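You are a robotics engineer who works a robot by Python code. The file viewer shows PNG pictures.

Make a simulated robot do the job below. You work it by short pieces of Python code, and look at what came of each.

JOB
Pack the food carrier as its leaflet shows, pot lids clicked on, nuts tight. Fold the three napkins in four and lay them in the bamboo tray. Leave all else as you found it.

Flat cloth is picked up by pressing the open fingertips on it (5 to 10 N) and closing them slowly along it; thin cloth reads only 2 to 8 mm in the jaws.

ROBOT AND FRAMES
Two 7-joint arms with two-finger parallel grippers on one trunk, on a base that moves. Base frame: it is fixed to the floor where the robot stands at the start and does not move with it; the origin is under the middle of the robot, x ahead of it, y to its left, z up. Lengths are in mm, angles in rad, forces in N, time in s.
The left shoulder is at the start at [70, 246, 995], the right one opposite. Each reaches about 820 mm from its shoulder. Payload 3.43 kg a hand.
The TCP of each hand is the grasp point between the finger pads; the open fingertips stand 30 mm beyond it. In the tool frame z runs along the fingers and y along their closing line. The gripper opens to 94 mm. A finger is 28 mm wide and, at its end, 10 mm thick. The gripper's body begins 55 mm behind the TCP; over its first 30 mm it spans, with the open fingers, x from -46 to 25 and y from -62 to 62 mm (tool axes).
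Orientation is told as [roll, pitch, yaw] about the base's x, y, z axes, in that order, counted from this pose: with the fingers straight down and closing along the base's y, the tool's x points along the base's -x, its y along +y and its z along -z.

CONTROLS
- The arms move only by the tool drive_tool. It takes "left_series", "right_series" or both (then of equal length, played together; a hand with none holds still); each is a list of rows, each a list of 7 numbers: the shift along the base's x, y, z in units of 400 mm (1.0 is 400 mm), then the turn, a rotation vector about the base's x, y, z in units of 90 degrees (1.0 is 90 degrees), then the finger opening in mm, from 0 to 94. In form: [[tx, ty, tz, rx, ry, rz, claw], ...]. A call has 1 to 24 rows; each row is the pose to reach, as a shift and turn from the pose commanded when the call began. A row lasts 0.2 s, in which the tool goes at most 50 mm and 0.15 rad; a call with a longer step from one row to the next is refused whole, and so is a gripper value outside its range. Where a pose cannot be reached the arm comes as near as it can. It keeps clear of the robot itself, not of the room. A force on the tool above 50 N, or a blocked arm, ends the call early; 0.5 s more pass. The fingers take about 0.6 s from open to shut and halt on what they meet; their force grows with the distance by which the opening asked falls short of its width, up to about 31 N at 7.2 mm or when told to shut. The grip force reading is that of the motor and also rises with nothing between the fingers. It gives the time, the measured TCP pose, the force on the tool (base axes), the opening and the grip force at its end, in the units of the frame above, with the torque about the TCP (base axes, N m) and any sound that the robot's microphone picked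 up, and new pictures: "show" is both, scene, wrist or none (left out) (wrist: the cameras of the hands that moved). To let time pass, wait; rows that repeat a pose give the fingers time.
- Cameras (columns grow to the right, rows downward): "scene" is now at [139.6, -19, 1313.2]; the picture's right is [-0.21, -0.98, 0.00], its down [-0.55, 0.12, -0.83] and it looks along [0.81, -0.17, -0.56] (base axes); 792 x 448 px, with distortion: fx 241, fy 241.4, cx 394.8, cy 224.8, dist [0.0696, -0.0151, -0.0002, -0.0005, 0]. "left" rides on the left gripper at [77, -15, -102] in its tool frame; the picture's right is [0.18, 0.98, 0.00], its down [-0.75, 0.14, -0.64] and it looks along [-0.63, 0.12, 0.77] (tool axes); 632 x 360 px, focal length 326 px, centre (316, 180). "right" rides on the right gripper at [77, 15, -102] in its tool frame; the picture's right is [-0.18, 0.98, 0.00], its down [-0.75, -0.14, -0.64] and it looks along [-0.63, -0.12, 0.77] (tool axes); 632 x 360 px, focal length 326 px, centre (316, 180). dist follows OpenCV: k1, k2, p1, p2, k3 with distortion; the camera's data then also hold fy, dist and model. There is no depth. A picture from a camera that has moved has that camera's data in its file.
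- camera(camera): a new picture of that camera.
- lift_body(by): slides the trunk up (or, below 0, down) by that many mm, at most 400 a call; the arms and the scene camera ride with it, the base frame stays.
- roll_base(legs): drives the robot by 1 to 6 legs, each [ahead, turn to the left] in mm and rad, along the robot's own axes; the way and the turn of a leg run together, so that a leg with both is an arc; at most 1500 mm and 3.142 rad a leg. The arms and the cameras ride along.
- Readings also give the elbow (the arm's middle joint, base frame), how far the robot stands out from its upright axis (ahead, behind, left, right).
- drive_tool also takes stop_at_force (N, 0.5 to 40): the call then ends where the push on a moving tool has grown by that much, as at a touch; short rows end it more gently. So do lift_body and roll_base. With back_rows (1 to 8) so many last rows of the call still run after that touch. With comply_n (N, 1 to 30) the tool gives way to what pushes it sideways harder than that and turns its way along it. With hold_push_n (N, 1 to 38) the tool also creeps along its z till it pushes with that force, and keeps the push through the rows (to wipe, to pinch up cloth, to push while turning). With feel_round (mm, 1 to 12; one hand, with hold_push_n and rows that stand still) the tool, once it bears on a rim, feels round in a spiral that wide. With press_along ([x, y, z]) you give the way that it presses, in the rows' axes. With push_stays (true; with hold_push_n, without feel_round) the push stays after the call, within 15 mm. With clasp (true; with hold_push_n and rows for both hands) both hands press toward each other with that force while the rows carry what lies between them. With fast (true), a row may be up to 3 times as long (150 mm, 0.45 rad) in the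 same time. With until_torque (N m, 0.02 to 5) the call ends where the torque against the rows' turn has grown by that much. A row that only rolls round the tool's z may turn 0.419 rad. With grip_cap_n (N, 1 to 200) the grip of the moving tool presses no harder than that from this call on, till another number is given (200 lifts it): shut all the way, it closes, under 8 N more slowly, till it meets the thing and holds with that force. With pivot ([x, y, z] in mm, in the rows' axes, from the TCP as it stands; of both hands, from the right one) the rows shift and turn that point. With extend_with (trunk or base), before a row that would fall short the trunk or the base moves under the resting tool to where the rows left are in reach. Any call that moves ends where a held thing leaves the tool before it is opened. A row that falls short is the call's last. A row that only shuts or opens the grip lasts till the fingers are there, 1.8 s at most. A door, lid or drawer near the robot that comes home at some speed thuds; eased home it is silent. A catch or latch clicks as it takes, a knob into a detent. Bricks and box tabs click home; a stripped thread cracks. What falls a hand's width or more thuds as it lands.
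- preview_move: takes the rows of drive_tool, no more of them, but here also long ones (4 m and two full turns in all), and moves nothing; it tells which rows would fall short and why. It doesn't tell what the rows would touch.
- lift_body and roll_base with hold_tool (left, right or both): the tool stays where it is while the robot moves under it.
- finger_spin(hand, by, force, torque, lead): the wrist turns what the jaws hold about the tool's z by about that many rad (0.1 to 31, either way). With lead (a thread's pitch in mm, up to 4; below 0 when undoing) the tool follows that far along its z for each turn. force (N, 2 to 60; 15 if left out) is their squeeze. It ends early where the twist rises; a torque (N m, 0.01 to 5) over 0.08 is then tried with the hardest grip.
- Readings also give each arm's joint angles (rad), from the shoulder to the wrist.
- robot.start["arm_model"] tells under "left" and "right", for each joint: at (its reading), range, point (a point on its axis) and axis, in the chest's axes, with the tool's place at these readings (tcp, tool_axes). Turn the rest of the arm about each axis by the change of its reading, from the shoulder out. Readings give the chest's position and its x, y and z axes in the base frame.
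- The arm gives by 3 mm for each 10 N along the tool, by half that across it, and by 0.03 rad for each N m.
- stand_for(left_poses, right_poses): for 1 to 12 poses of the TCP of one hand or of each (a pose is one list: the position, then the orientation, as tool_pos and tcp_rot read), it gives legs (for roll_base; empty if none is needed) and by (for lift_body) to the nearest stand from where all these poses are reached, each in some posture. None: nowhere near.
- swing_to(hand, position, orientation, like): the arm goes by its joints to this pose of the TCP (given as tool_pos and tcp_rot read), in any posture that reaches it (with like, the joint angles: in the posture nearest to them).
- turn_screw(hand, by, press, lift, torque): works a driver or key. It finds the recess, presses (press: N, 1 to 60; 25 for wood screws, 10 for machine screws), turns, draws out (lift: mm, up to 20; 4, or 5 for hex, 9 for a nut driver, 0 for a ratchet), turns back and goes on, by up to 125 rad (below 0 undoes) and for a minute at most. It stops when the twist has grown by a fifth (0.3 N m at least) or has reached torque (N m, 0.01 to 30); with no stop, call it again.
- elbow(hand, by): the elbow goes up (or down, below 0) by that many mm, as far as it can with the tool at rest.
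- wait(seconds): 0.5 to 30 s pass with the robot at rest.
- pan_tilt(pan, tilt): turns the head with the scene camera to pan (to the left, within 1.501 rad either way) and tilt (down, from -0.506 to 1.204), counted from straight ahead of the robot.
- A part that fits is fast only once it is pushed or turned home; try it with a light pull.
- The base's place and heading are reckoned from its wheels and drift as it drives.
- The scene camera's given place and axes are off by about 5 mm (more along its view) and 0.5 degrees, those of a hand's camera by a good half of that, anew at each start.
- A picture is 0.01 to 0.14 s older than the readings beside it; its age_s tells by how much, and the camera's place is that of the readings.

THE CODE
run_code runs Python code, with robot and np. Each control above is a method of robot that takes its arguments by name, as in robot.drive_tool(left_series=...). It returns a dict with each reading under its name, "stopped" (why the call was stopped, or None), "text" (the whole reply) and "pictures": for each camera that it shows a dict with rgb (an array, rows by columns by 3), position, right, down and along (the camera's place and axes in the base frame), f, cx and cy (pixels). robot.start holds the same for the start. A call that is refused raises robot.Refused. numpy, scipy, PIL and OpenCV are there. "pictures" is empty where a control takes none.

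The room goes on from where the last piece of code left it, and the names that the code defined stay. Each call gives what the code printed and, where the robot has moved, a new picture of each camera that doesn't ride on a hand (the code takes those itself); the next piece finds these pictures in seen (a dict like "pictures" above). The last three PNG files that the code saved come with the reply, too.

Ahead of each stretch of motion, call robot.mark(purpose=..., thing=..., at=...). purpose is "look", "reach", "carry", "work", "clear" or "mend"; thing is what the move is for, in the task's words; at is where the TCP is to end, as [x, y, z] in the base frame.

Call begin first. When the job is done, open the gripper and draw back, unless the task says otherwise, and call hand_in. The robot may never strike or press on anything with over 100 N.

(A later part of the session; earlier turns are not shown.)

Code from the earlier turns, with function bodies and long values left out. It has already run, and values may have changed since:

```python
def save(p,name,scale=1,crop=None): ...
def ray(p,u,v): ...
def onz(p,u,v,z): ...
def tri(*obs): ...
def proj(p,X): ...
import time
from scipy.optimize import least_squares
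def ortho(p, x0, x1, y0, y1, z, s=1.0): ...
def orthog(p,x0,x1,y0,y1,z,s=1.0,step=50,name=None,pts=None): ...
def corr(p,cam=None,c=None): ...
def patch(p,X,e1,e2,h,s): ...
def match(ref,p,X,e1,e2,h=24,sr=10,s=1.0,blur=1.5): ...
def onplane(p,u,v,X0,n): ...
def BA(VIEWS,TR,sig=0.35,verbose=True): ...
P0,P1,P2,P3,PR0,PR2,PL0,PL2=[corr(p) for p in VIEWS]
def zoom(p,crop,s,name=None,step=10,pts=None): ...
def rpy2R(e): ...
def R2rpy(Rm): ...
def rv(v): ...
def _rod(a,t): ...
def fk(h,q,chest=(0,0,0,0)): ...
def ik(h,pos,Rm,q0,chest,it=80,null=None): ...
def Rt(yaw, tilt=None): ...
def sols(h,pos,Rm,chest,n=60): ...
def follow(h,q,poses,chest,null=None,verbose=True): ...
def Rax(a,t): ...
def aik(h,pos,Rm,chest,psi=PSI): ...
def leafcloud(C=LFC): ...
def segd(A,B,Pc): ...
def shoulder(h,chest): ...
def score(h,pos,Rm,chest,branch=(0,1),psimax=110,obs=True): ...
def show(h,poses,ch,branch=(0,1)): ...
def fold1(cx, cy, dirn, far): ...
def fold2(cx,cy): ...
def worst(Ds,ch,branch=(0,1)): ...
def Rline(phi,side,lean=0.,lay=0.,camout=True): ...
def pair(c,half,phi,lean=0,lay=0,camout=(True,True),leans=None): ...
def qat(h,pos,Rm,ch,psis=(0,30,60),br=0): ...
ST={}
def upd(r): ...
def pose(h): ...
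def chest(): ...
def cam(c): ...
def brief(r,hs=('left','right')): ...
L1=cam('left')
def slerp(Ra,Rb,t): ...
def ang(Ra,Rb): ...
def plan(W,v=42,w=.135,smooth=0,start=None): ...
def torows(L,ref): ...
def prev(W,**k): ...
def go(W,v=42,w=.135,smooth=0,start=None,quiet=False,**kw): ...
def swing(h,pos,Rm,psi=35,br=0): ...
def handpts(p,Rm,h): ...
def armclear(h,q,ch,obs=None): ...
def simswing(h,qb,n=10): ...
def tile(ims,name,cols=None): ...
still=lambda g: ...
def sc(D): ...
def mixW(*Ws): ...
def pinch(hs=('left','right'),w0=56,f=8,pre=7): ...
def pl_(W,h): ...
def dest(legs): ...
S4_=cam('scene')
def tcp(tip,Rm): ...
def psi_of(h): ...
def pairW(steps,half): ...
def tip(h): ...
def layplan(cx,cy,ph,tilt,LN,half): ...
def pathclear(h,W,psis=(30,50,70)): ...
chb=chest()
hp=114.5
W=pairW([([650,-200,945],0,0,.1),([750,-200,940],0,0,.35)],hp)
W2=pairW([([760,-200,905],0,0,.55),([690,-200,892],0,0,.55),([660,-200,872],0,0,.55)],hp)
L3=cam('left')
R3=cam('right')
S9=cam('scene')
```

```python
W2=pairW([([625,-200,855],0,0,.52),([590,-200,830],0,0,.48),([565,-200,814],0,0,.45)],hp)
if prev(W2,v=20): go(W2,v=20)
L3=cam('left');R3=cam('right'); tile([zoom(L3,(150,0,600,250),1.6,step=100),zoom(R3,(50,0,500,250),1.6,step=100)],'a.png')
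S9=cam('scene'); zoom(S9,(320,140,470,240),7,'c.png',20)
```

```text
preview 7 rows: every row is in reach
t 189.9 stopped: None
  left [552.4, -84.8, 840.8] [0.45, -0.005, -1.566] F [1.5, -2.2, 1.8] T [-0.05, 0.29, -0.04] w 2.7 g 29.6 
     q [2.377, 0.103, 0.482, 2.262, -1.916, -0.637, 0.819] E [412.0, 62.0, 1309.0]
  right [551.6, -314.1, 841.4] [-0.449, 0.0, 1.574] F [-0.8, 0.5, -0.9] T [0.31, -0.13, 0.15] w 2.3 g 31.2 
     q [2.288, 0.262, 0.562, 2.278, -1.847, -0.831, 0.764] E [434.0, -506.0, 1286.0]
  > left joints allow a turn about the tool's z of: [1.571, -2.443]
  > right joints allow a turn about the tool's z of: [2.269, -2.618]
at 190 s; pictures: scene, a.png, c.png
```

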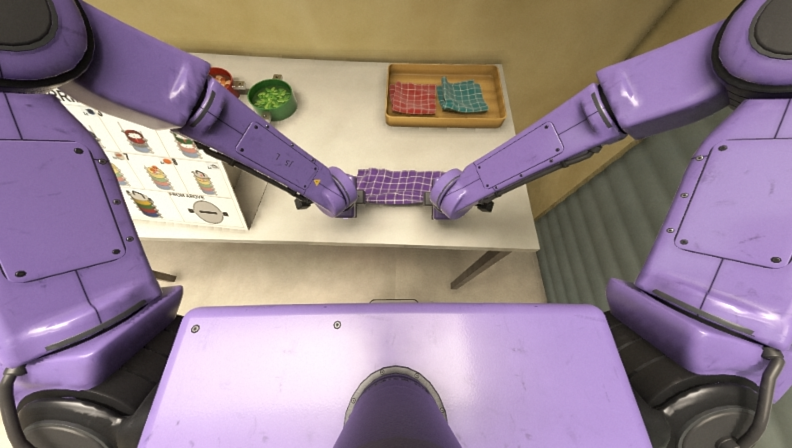

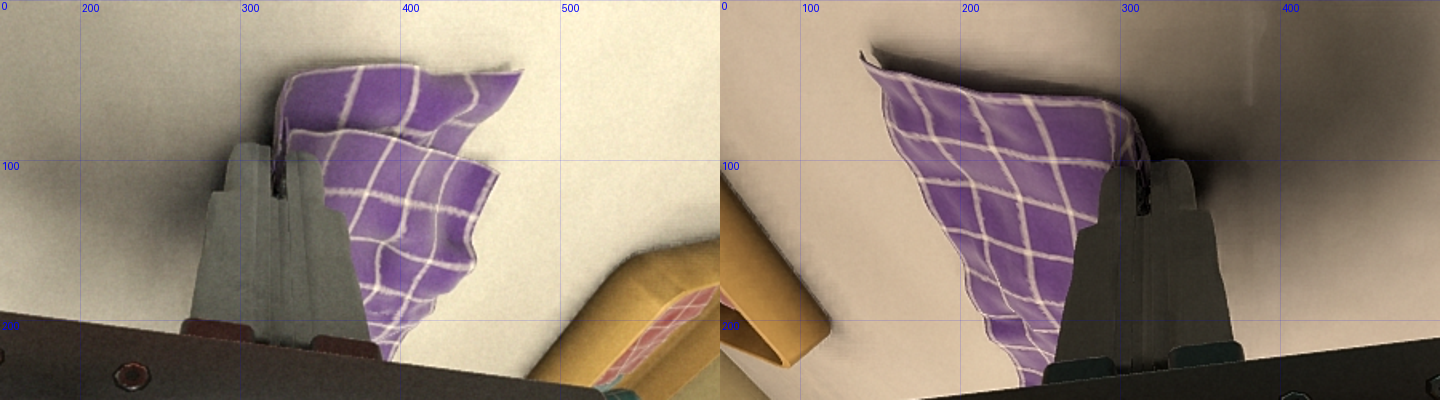

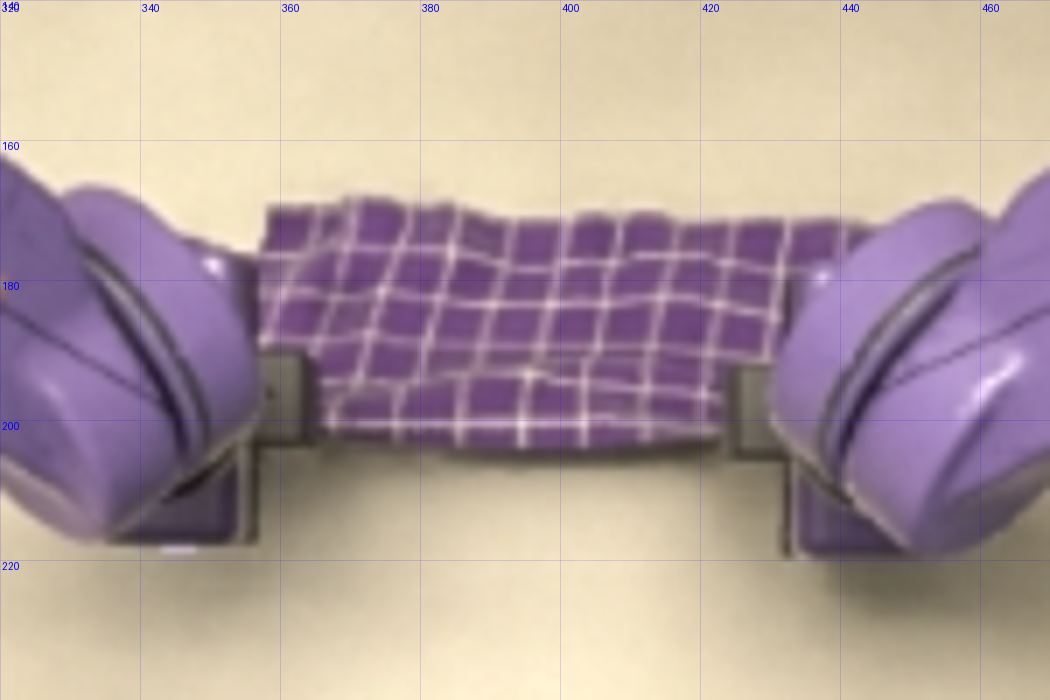

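```python
robot.mark(purpose='mend',thing='purple napkin (square up the top layer)',at=[680,-90,900])
W=pairW([([565,-200,815],0,0,.45,20,2),([548,-200,830],0,0,.4,24,2),([550,-200,870],0,0,.2,36)],hp)
Wl={'left':W['left']+[([665,-80,900],Rt(-1.57),36)]}
if prev(Wl,v=28): go(Wl,v=28)
L3=cam('left'); S9=cam('scene'); save(L3,'l.png',1.5)
tile([orthog(p,520,740,-380,-10,808,2.2,20) for p in (L3,S9)],'a.png',1)
```

```text
preview 11 rows: every row is in reach
t 192.8 stopped: None
  left [664.6, -80.1, 900.0] [-0.002, -0.002, -1.573] F [-0.2, -0.5, -0.4] T [0.05, -0.01, 0.02] w 35.5 g 0.0 
     q [2.159, 0.272, 0.674, 1.55, -0.539, -1.168, -0.485] E [440.0, 106.0, 1256.0]
  > left joints allow a turn about the tool's z of: [2.967, -3.316]
at 193 s; pictures: scene, l.png, a.png
```

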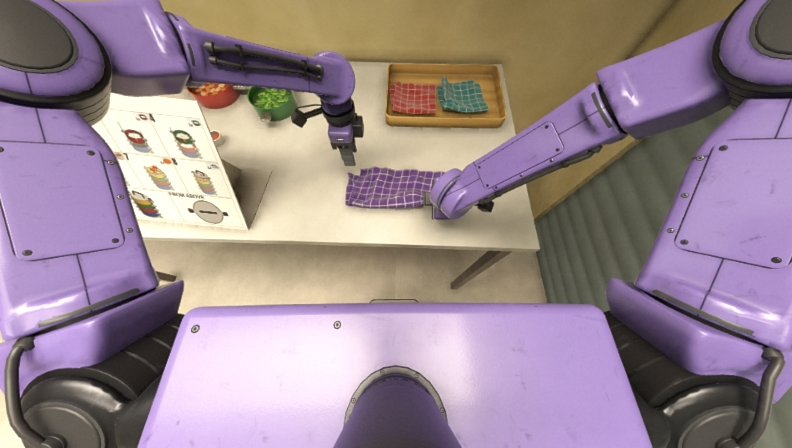

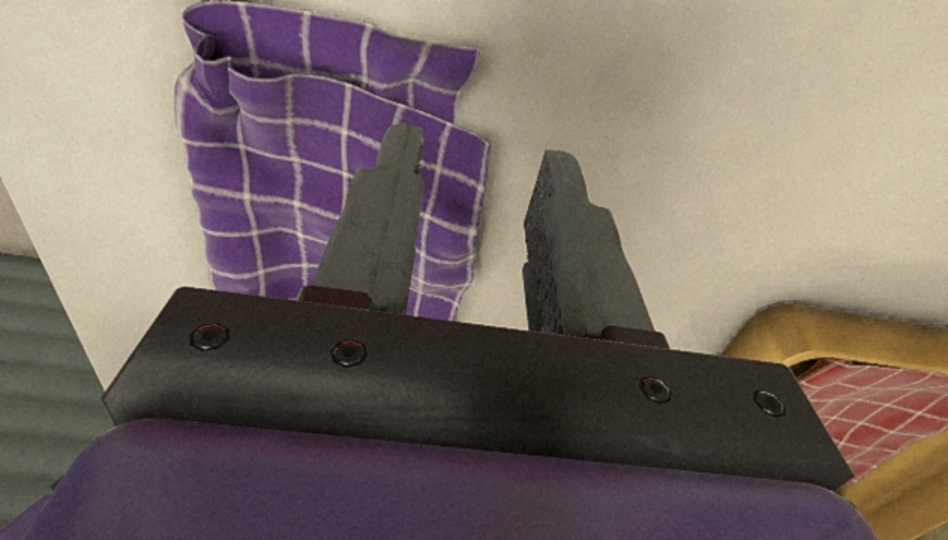

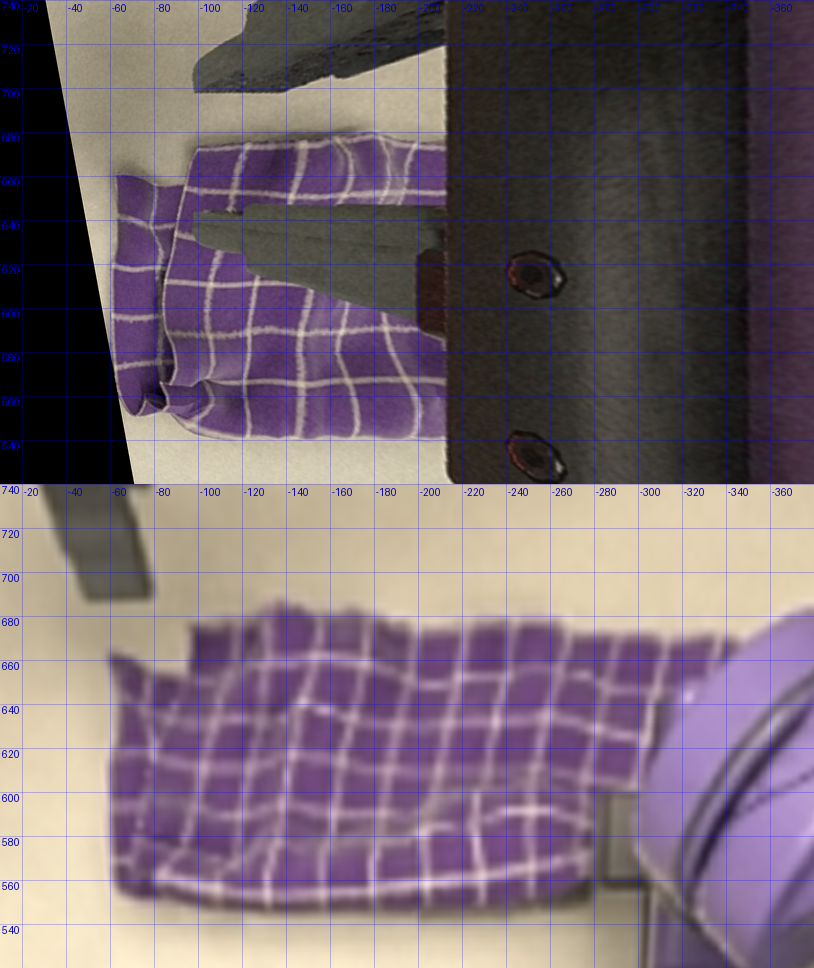

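```python
robot.mark(purpose='mend',thing='purple napkin (square up the top layer)',at=[672,-74,831])
Rz=Rt(-1.57)
go({'left':[([671,-113,865],Rz,0),([671,-113,838],Rz,0,2)]},v=28,quiet=True)
rows=[still(0)]*6+[[1/400*i/8,38/400*i/8,0,0,0,0,0] for i in range(1,9)]+[[1/400,38/400,0,0,0,0,0]]
r=upd(robot.drive_tool(left_series=rows,hold_push_n=6)); brief(r); print(ST['right_wrist_force'])
L3=cam('left'); S9=cam('scene'); save(L3,'l.png',1.5)
orthog(S9,520,740,-380,-10,808,2.6,20,'a.png')
```

```text
t 197.9 stopped: None
  left [672.4, -76.2, 830.5] [0.002, 0.0, -1.573] F [-1.0, -1.5, 4.7] T [-0.04, -0.02, 0.02] w 0.0 g 21.9 
     q [2.005, 0.232, 0.634, 1.471, -0.635, -1.038, -0.525] E [461.0, 96.0, 1217.0]
  right [551.7, -314.7, 840.9] [-0.45, 0.0, 1.574] F [-0.8, -0.8, -1.3] T [0.24, -0.2, 0.13] w 2.3 g 31.2 
     q [2.288, 0.262, 0.56, 2.276, -1.848, -0.831, 0.764] E [434.0, -506.0, 1285.0]
  > left joints allow a turn about the tool's z of: [2.793, -3.491]
[-0.8, -0.8, -1.3]
at 198 s; pictures: scene, l.png, a.png
```

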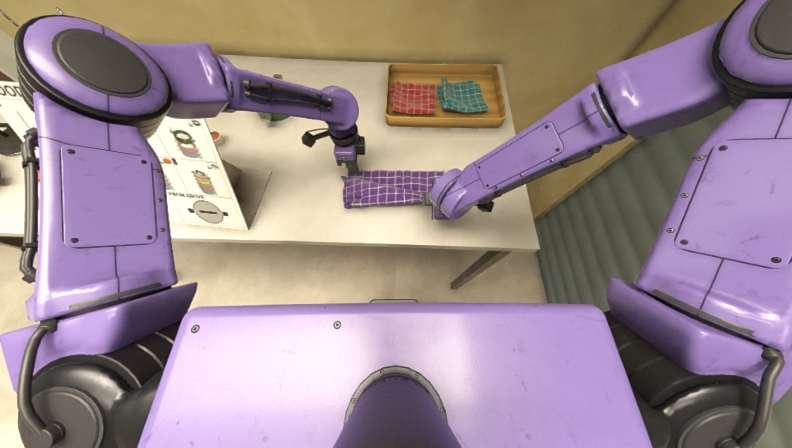

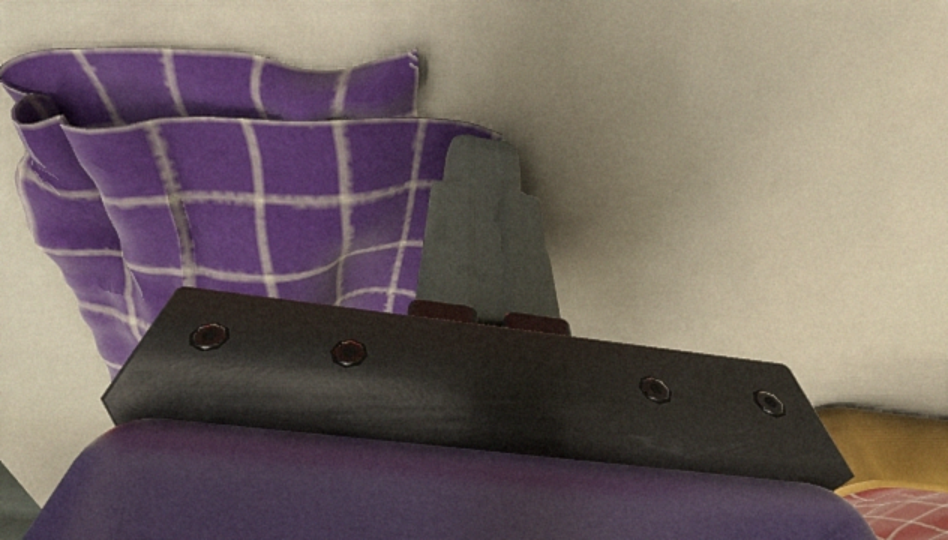

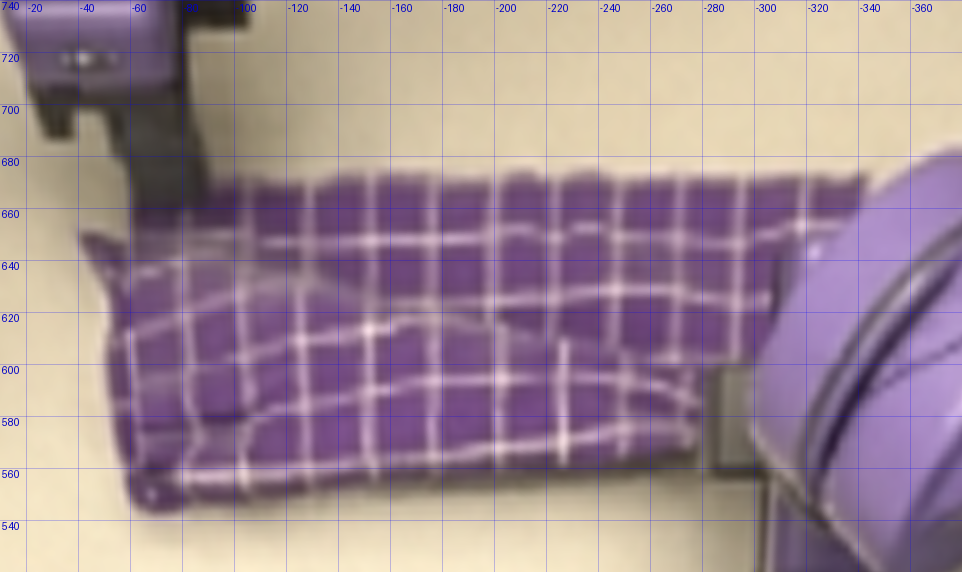

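```python
robot.mark(purpose='clear',thing='purple napkin',at=[580,-320,905])
W=pairW([([565,-200,815],0,0,.45,20,2),([548,-200,830],0,0,.4,24,2),([555,-205,880],0,0,.1,50)],hp)
W['left']=[([672,-76,850],Rz,0),([660,-72,880],Rz,20),([620,-70,910],Rz,50)]
if prev(W,v=28): go(W,v=28)
L3=cam('left'); R3=cam('right'); S9=cam('scene'); tile([zoom(L3,(100,0,500,250),1.8,step=100),zoom(R3,(100,0,500,250),1.8,step=100)],'c.png')
tile([orthog(p,520,720,-380,-10,808,2.1,20) for p in (L3,R3,S9)],'a.png',2)
```

```text
preview 7 rows: every row is in reach
t 199.8 stopped: None
  left [620.2, -68.9, 907.5] [-0.002, 0.0, -1.566] F [-0.5, 0.1, -0.7] T [0.01, -0.06, 0.05] w 49.6 g 0.1 
     q [2.29, 0.33, 0.621, 1.772, -0.578, -1.082, -0.435] E [418.0, 123.0, 1284.0]
  right [552.0, -319.7, 909.8] [-0.099, 0.004, 1.569] F [-0.1, -0.8, -0.1] T [0.12, -0.01, 0.0] w 50.2 g 0.0 
     q [2.4, 0.442, 0.667, 2.129, -0.904, -0.986, -0.063] E [404.0, -554.0, 1301.0]
  > left joints allow a turn about the tool's z of: [2.967, -2.967]
  > right joints allow a turn about the tool's z of: [3.84, -3.316]
at 200 s; pictures: scene, c.png, a.png
```

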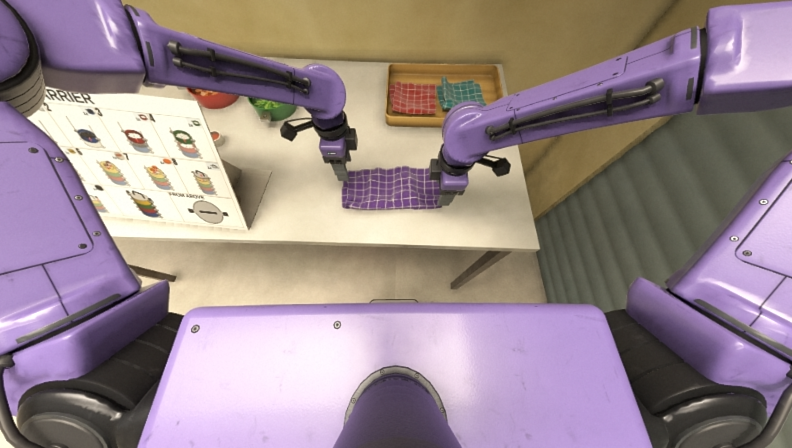

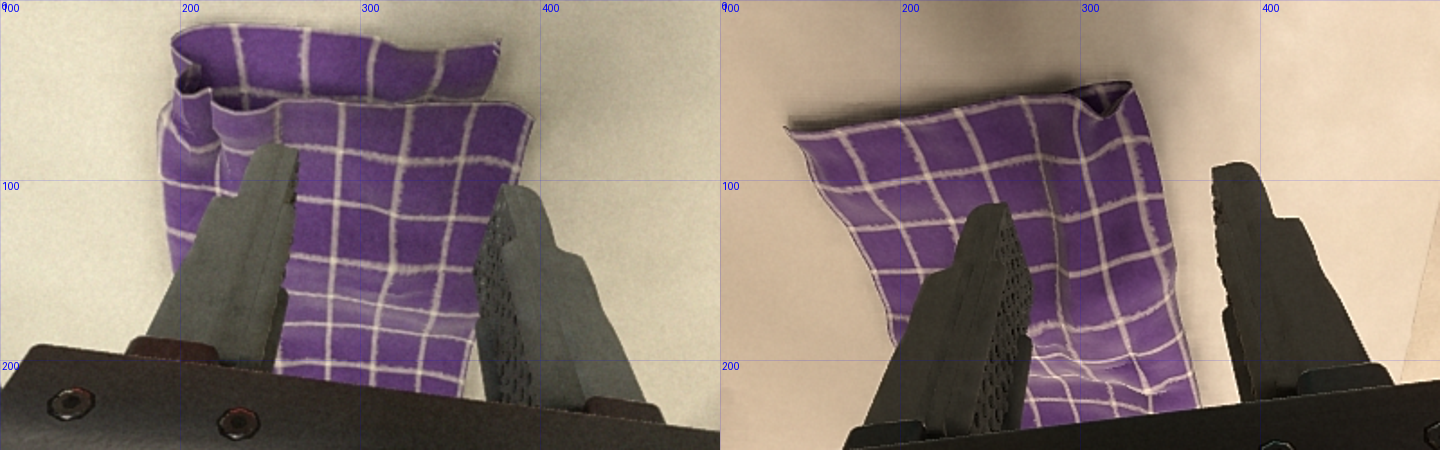

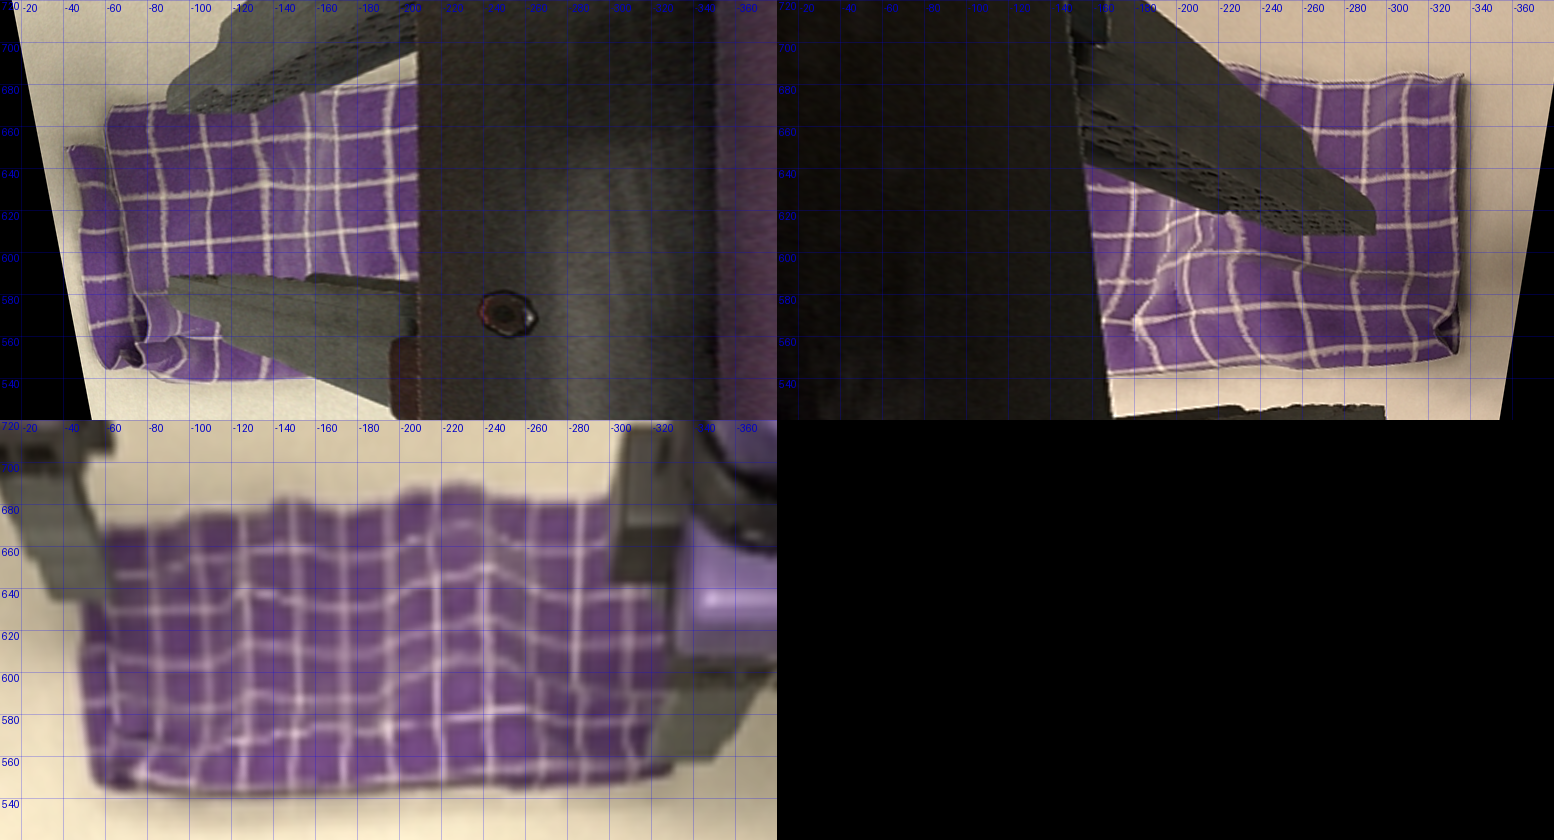

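```python
c2=np.array([607,-193,800]); ph2=np.pi/2+.03; h2=49; ln2=.13
robot.mark(purpose='reach',thing='purple napkin (second fold)',at=[660,-192,833])
W=mixW(pairW([([595,-195,882],.8,.08,0,56)],88),pairW([(c2+[0,0,58],ph2,ln2,0,56),(c2+[0,0,20],ph2,ln2,0,56),(c2+[0,0,7],ph2,ln2,0,56)],h2))
if prev(W):
    go(W,smooth=1,quiet=True)
    robot.mark(purpose='work',thing='purple napkin (second fold)',at=[660,-192,833])
    pinch()
    L3=cam('left');R3=cam('right'); tile([zoom(L3,(0,0,632,250),1.2,step=100),zoom(R3,(0,0,632,250),1.2,step=100)],'a.png')
```

```text
preview 15 rows: every row is in reach
t 212.4 stopped: None
  left [554.4, -194.9, 832.0] [0.002, -0.131, 0.031] F [-0.5, 0.4, 9.6] T [0.01, 0.11, 0.02] w 6.7 g 5.2 
     q [2.255, -0.131, 0.644, 1.848, -0.808, -0.675, 1.557] E [429.0, -10.0, 1280.0]
  right [658.3, -191.4, 833.4] [0.002, -0.122, -3.114] F [0.6, 0.1, 7.7] T [-0.06, -0.06, 0.0] w 2.5 g 29.7 
     q [1.669, 0.082, 1.108, 1.155, -0.733, -1.513, -1.749] E [493.0, -443.0, 1134.0]
  > left joints allow a turn about the tool's z of: [4.887, -0.873]
  > right joints allow a turn about the tool's z of: [4.363, -1.396]
at 212 s; pictures: scene, a.png
```

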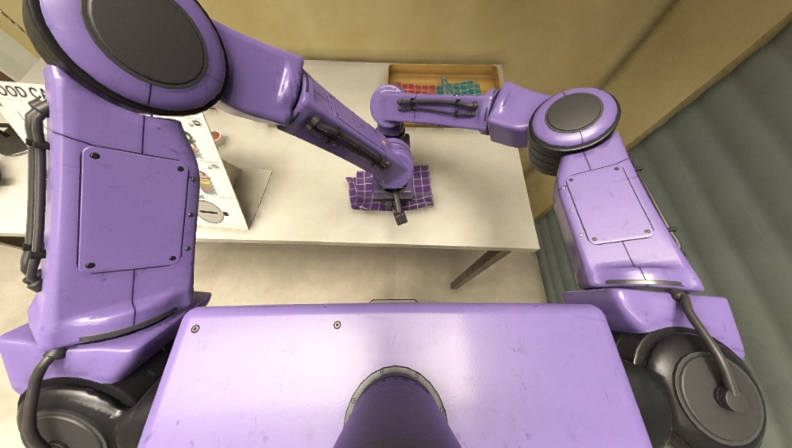

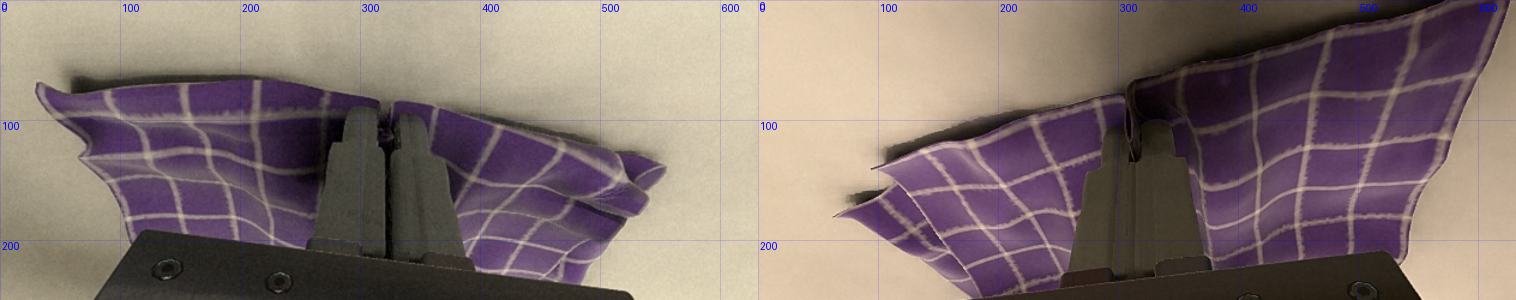

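```python
robot.mark(purpose='carry',thing='purple napkin',at=[700,-315,1020])
h2=np.linalg.norm(tip('left')-tip('right'))/2-1.5; print(h2)
W=pairW([(c2+[0,0,40],ph2,ln2,0),(c2+[0,0,135],ph2-.15,ln2,0),([710,-262,1000],0,ln2,.45)],h2)
if prev(W,v=30,smooth=1): go(W,v=30,smooth=1)
time.sleep(1)
L3=cam('left');R3=cam('right'); tile([zoom(L3,(100,0,500,200),2,step=50),zoom(R3,(100,0,500,200),2,step=50)],'a.png')
zoom(cam('scene'),(340,60,520,200),6,'b.png',20)
```

```text
46.69926318150591
preview 18 rows: every row is in reach
t 216.6 stopped: None
  left [697.3, -210.3, 1023.3] [0.455, -0.113, -1.63] F [0.5, 0.9, 0.7] T [-0.17, 0.1, -0.08] w 2.7 g 31.3 
     q [2.164, 0.241, 1.082, 1.566, -1.045, -1.164, -0.044] E [438.0, 90.0, 1267.0]
  right [698.2, -312.0, 1023.2] [-0.457, -0.12, 1.634] F [-2.2, -1.4, -1.0] T [0.23, -0.32, 0.09] w 2.5 g 29.4 
     q [2.402, 0.51, 0.784, 1.803, -0.998, -0.963, -0.267] E [397.0, -570.0, 1298.0]
  > left joints allow a turn about the tool's z of: [3.142, -3.84]
  > right joints allow a turn about the tool's z of: [4.538, -2.967]
at 217 s; pictures: scene, a.png, b.png
```

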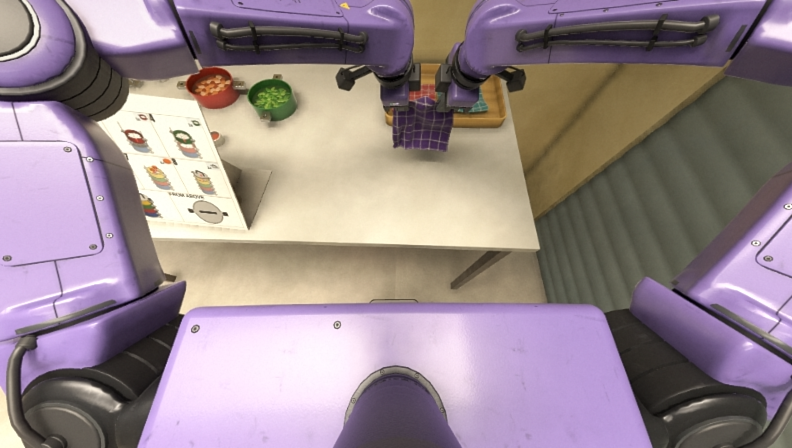

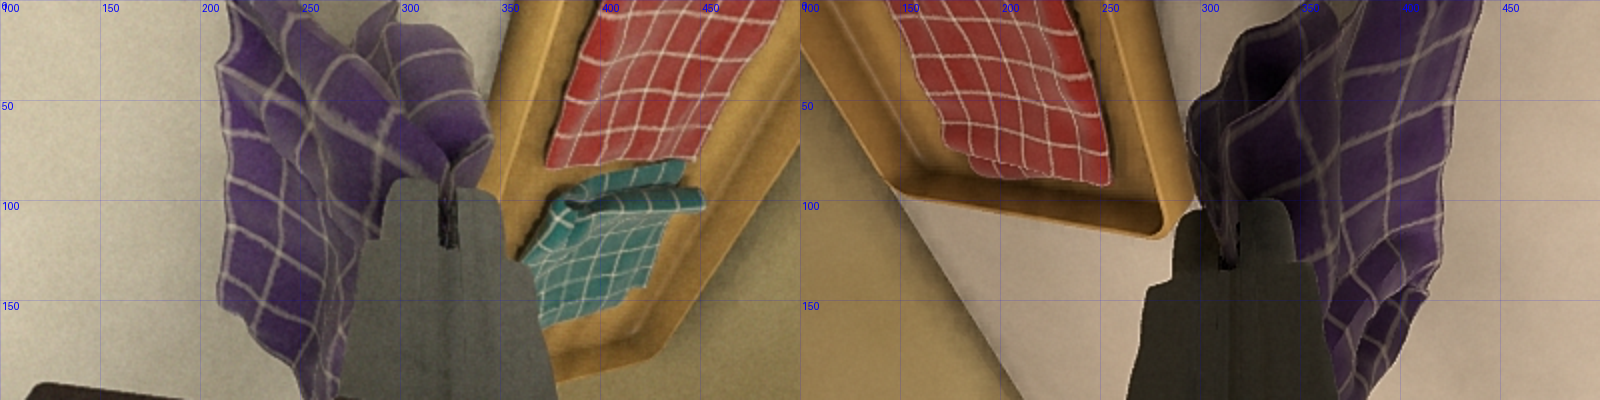

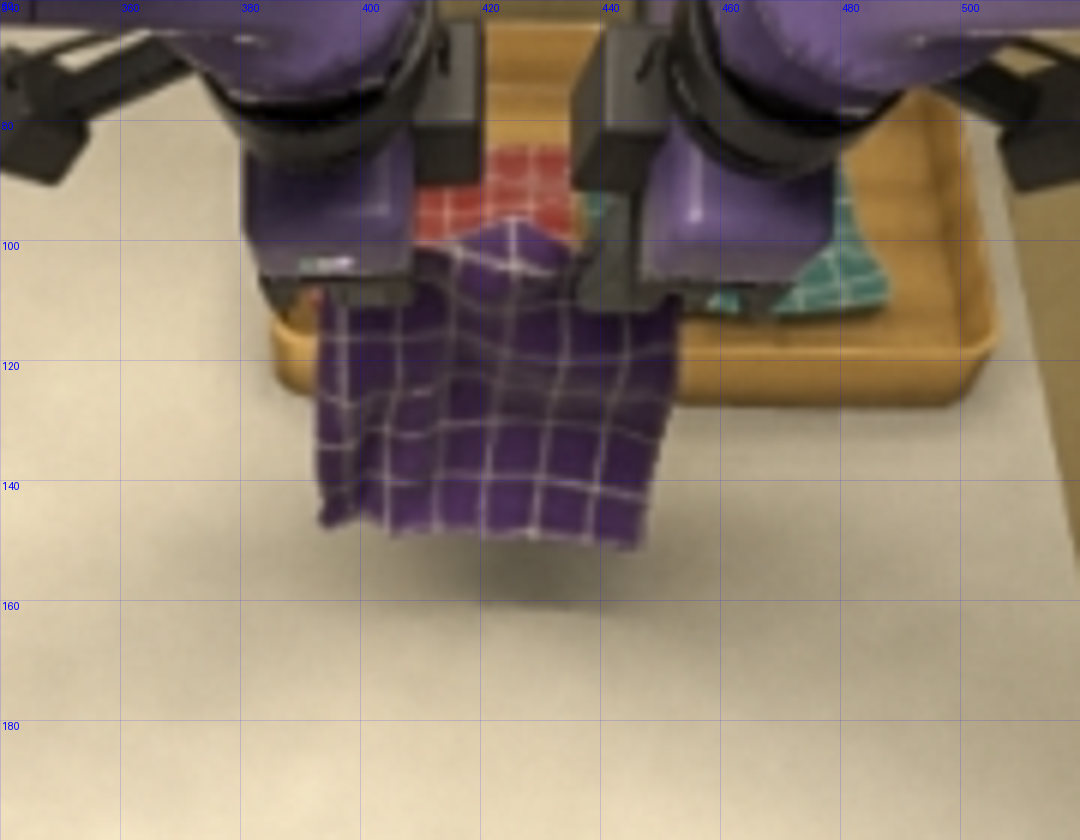

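```python
robot.mark(purpose='carry',thing='purple napkin',at=[908,-312,868])
r=upd(robot.roll_base(legs=[[292,0]])); brief(r); print(ST['robot x, y, heading'])
S6=cam('scene')
for u,v in [(389,128),(386,197)]: print(onz(S6,u,v,842))
yy=-260
Wa=pairW([([1050,yy,990],0,ln2,.7),([1068,yy,955],0,ln2,.85)],h2+1)
if prev(Wa,v=30):
    go(Wa,v=30,quiet=True); time.sleep(1)
    L3=cam('left');R3=cam('right'); tile([zoom(L3,(50,0,450,250),2,step=50,pts=proj(L3,[tip('left')+[dx,15,-105] for dx in (-40,-20,0,20)])),zoom(R3,(200,0,600,250),2,step=50,pts=proj(R3,[tip('right')+[dx,-22,-105] for dx in (-40,-20,0,20)]))],'a.png')
    S6=cam('scene'); zoom(S6,(360,90,540,220),6,'b.png',20,pts=proj(S6,[[1068,y,845] for y in range(-340,-180,20)]))
```

```text
t 219.1 stopped: None
  left [989.2, -208.0, 1024.5] [0.459, -0.113, -1.63] F [0.6, 1.0, 1.2] T [-0.15, 0.16, -0.1] w 2.7 g 31.4 
     q [2.162, 0.239, 1.082, 1.564, -1.045, -1.164, -0.042] E [732.0, 93.0, 1267.0]
  right [989.2, -309.3, 1024.5] [-0.459, -0.119, 1.632] F [-1.6, -1.4, -1.0] T [0.21, -0.25, 0.11] w 2.5 g 30.1 
     q [2.403, 0.51, 0.784, 1.805, -0.998, -0.965, -0.269] E [690.0, -567.0, 1298.0]
[423.1, -201.1, 0.018]
[1096.4 -175.8  842. ]
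[ 855.4 -172.6  842. ]
preview 4 rows: every row is in reach
at 222 s; pictures: scene, a.png, b.png
```

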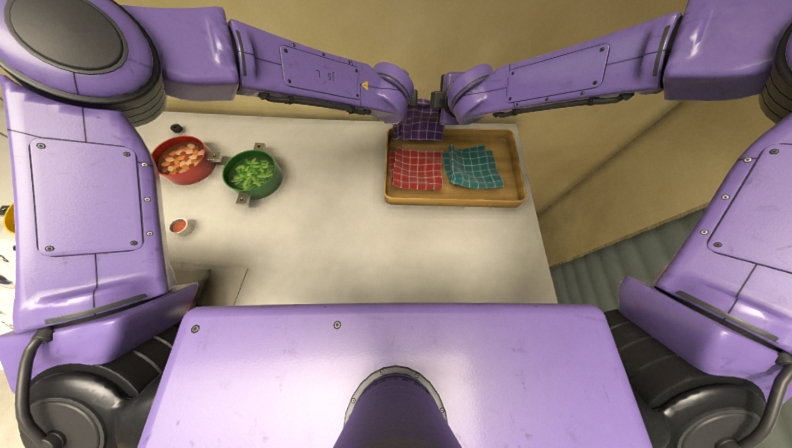

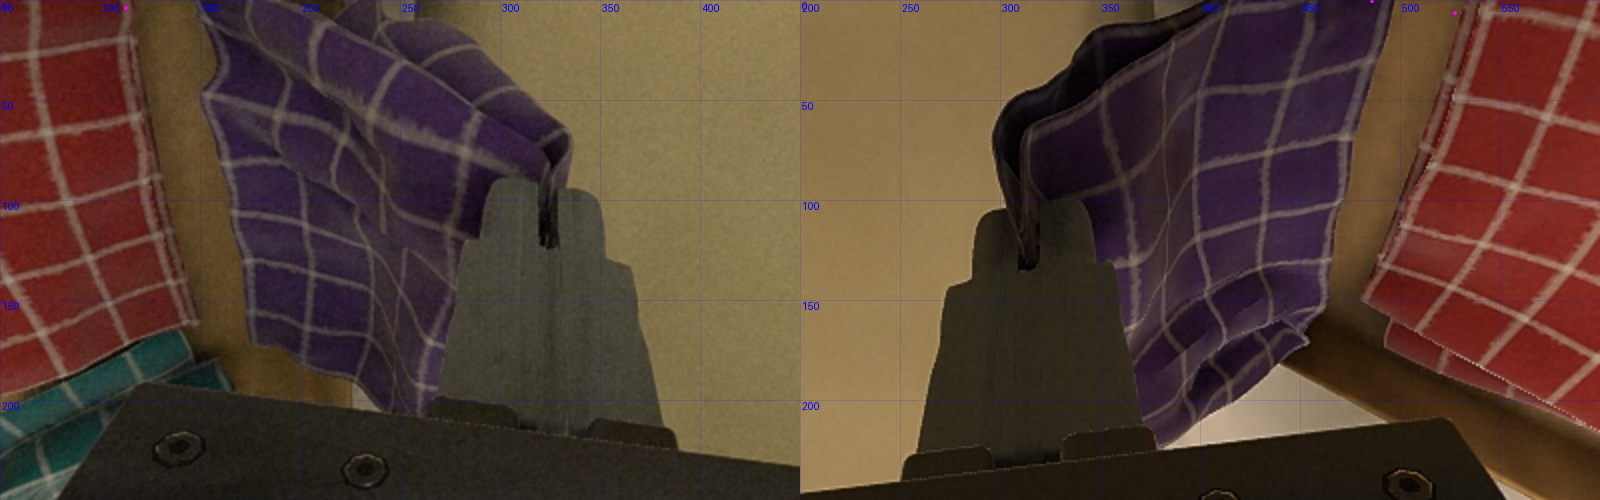

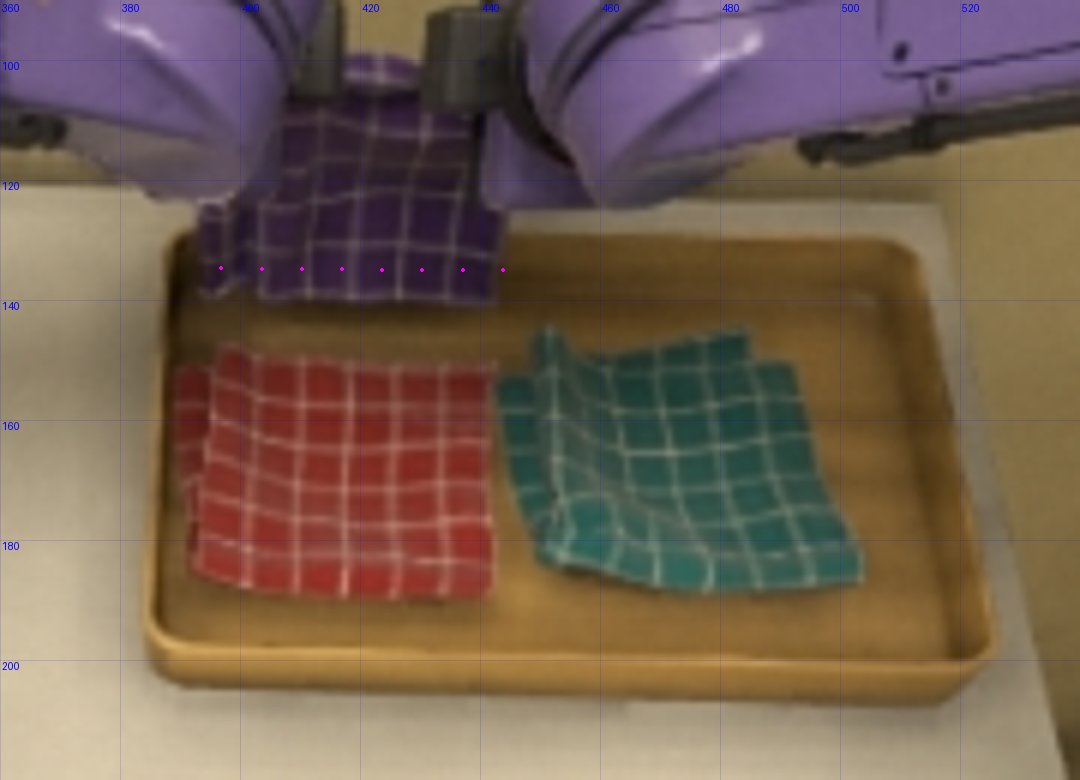

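```python
Wb=pairW([([1066,yy,925],0,ln2,.85),([1020,yy,910],0,ln2,.8),([955,yy,866],0,ln2,.62),([916,yy,840],0,ln2,.52)],h2+1)
if prev(Wb,v=20): go(Wb,v=20)
L3=cam('left');R3=cam('right'); tile([zoom(L3,(150,0,550,250),2,step=100),zoom(R3,(80,0,480,250),2,step=100)],'a.png')
```

```text
preview 12 rows: every row is in reach
t 224.6 stopped: None
  left [901.3, -208.0, 864.6] [0.529, -0.115, -1.628] F [0.8, 1.1, 1.3] T [-0.14, 0.15, -0.12] w 2.7 g 31.3 
     q [2.061, 0.155, 0.866, 1.939, -1.723, -0.935, 0.618] E [751.0, 72.0, 1238.0]
  right [901.6, -311.6, 865.4] [-0.527, -0.114, 1.637] F [-1.4, -1.5, -1.1] T [0.27, -0.26, 0.13] w 2.5 g 29.7 
     q [2.251, 0.459, 0.586, 2.182, -1.946, -0.75, 0.555] E [720.0, -557.0, 1267.0]
  > left joints allow a turn about the tool's z of: [3.665, -2.443]
  > right joints allow a turn about the tool's z of: [2.618, -4.712]
at 225 s; pictures: scene, a.png
```

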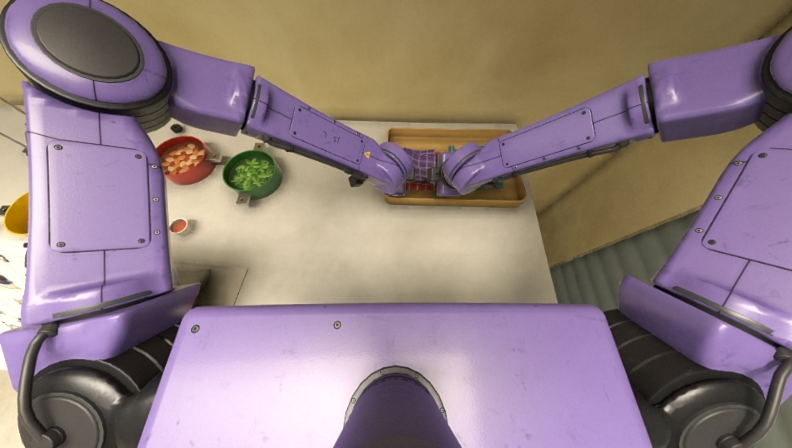

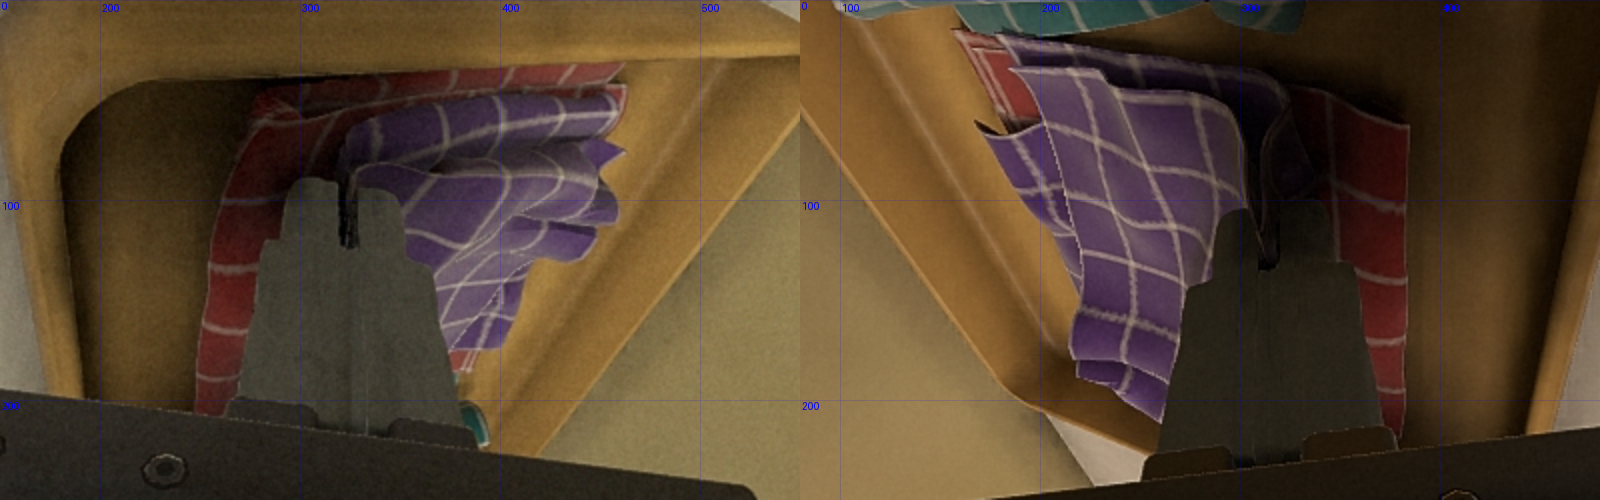

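```python
robot.mark(purpose='clear',thing='purple napkin',at=[860,-370,965])
W=pairW([([914,yy,836],0,ln2,.52),([914,yy,838],0,ln2,.52,22,2),([899,yy,852],0,ln2,.45,26,2),([888,yy,895],0,ln2,.3,40)],h2+1)
W=mixW(W,pairW([([900,-275,940],0,.1,.1,56)],105))
go(W,v=25)
L3=cam('left');R3=cam('right'); save(L3,'l.png',1.5); save(R3,'r.png',1.5)
S3=cam('scene')
tile([orthog(p,840,1120,-570,-150,825,1.8,50) for p in (L3,S3)],'a.png',2)
```

```text
t 227.5 stopped: None
  left [896.8, -166.7, 970.8] [0.098, -0.101, -1.583] F [-0.1, 1.2, -0.4] T [-0.19, -0.04, 0.0] w 55.9 g 0.1 
     q [2.159, 0.382, 1.047, 1.787, -0.763, -1.285, -0.049] E [725.0, 134.0, 1260.0]
  right [896.4, -382.9, 970.1] [-0.098, -0.099, 1.583] F [-0.5, -0.1, 0.4] T [0.03, -0.05, -0.02] w 56.4 g 0.1 
     q [2.494, 0.705, 0.618, 2.005, -0.716, -1.157, -0.4] E [657.0, -619.0, 1288.0]
  > left joints allow a turn about the tool's z of: [3.84, -4.014]
  > right joints allow a turn about the tool's z of: [4.538, -2.967]
at 228 s; pictures: scene, l.png, r.png, a.png
```

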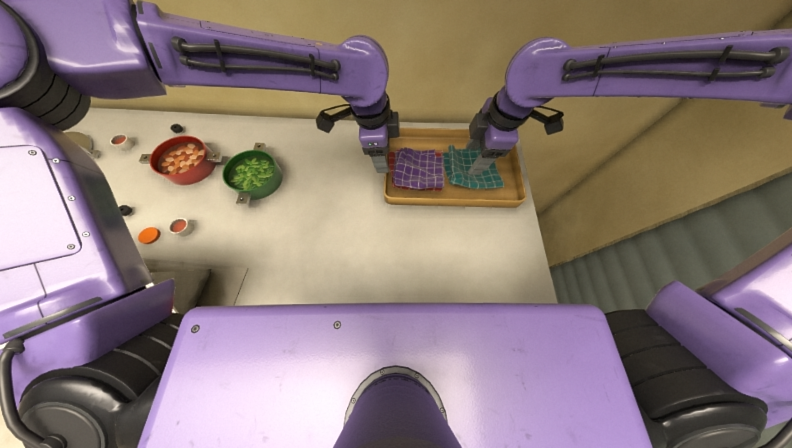

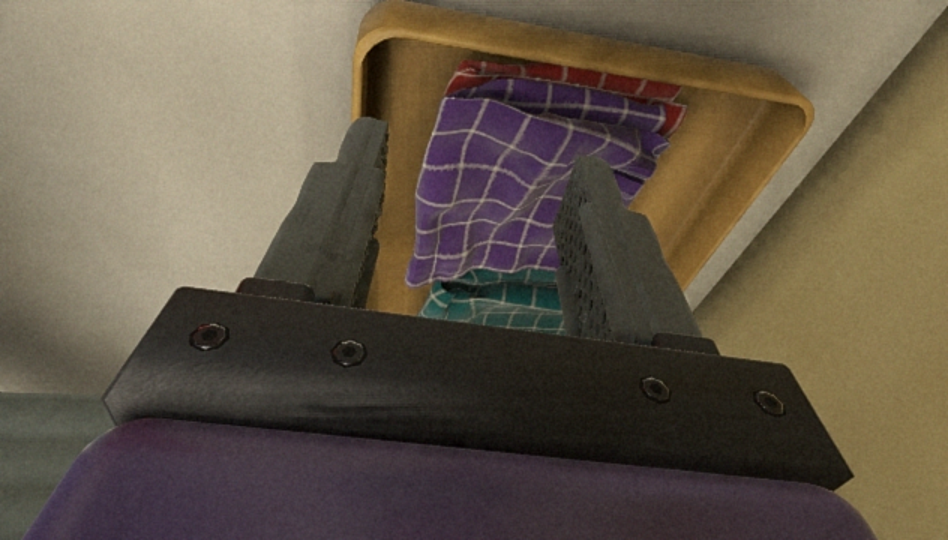

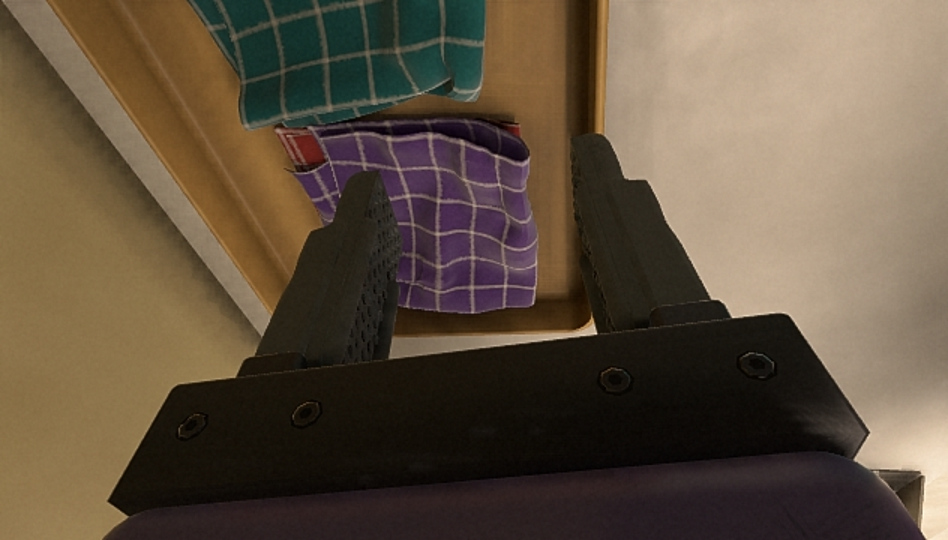

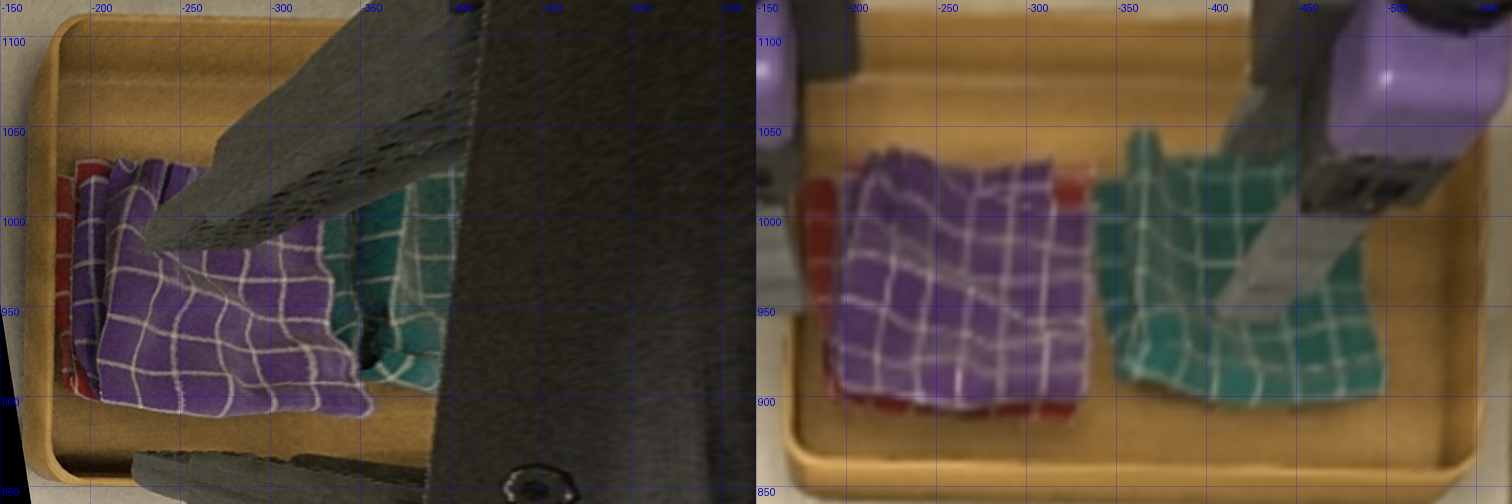

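```python
import glob
print(len(glob.glob('*.png')))
def fitcircle(obs,c0,r0,z0):
    # obs: list of (pic,[(u,v)...]); horizontal circle
    def res(z): return np.concatenate([[np.linalg.norm(onz(p,u,v,z[2])[:2]-z[:2])-z[3] for u,v in L] for p,L in obs])
    s=least_squares(res,[c0[0],c0[1],z0,r0]); return s.x,np.abs(s.fun).max()
tile([zoom(S4_,(0,170,120,250),7,None,10),zoom(L1,(230,140,360,230),6.5,None,10),zoom(PL2,(440,90,570,185),6.5,None,10),zoom(S4_,(0,80,130,180),6.5,None,10)],'a.png',2)
```

```text
6
at 228 s; pictures: a.png
```

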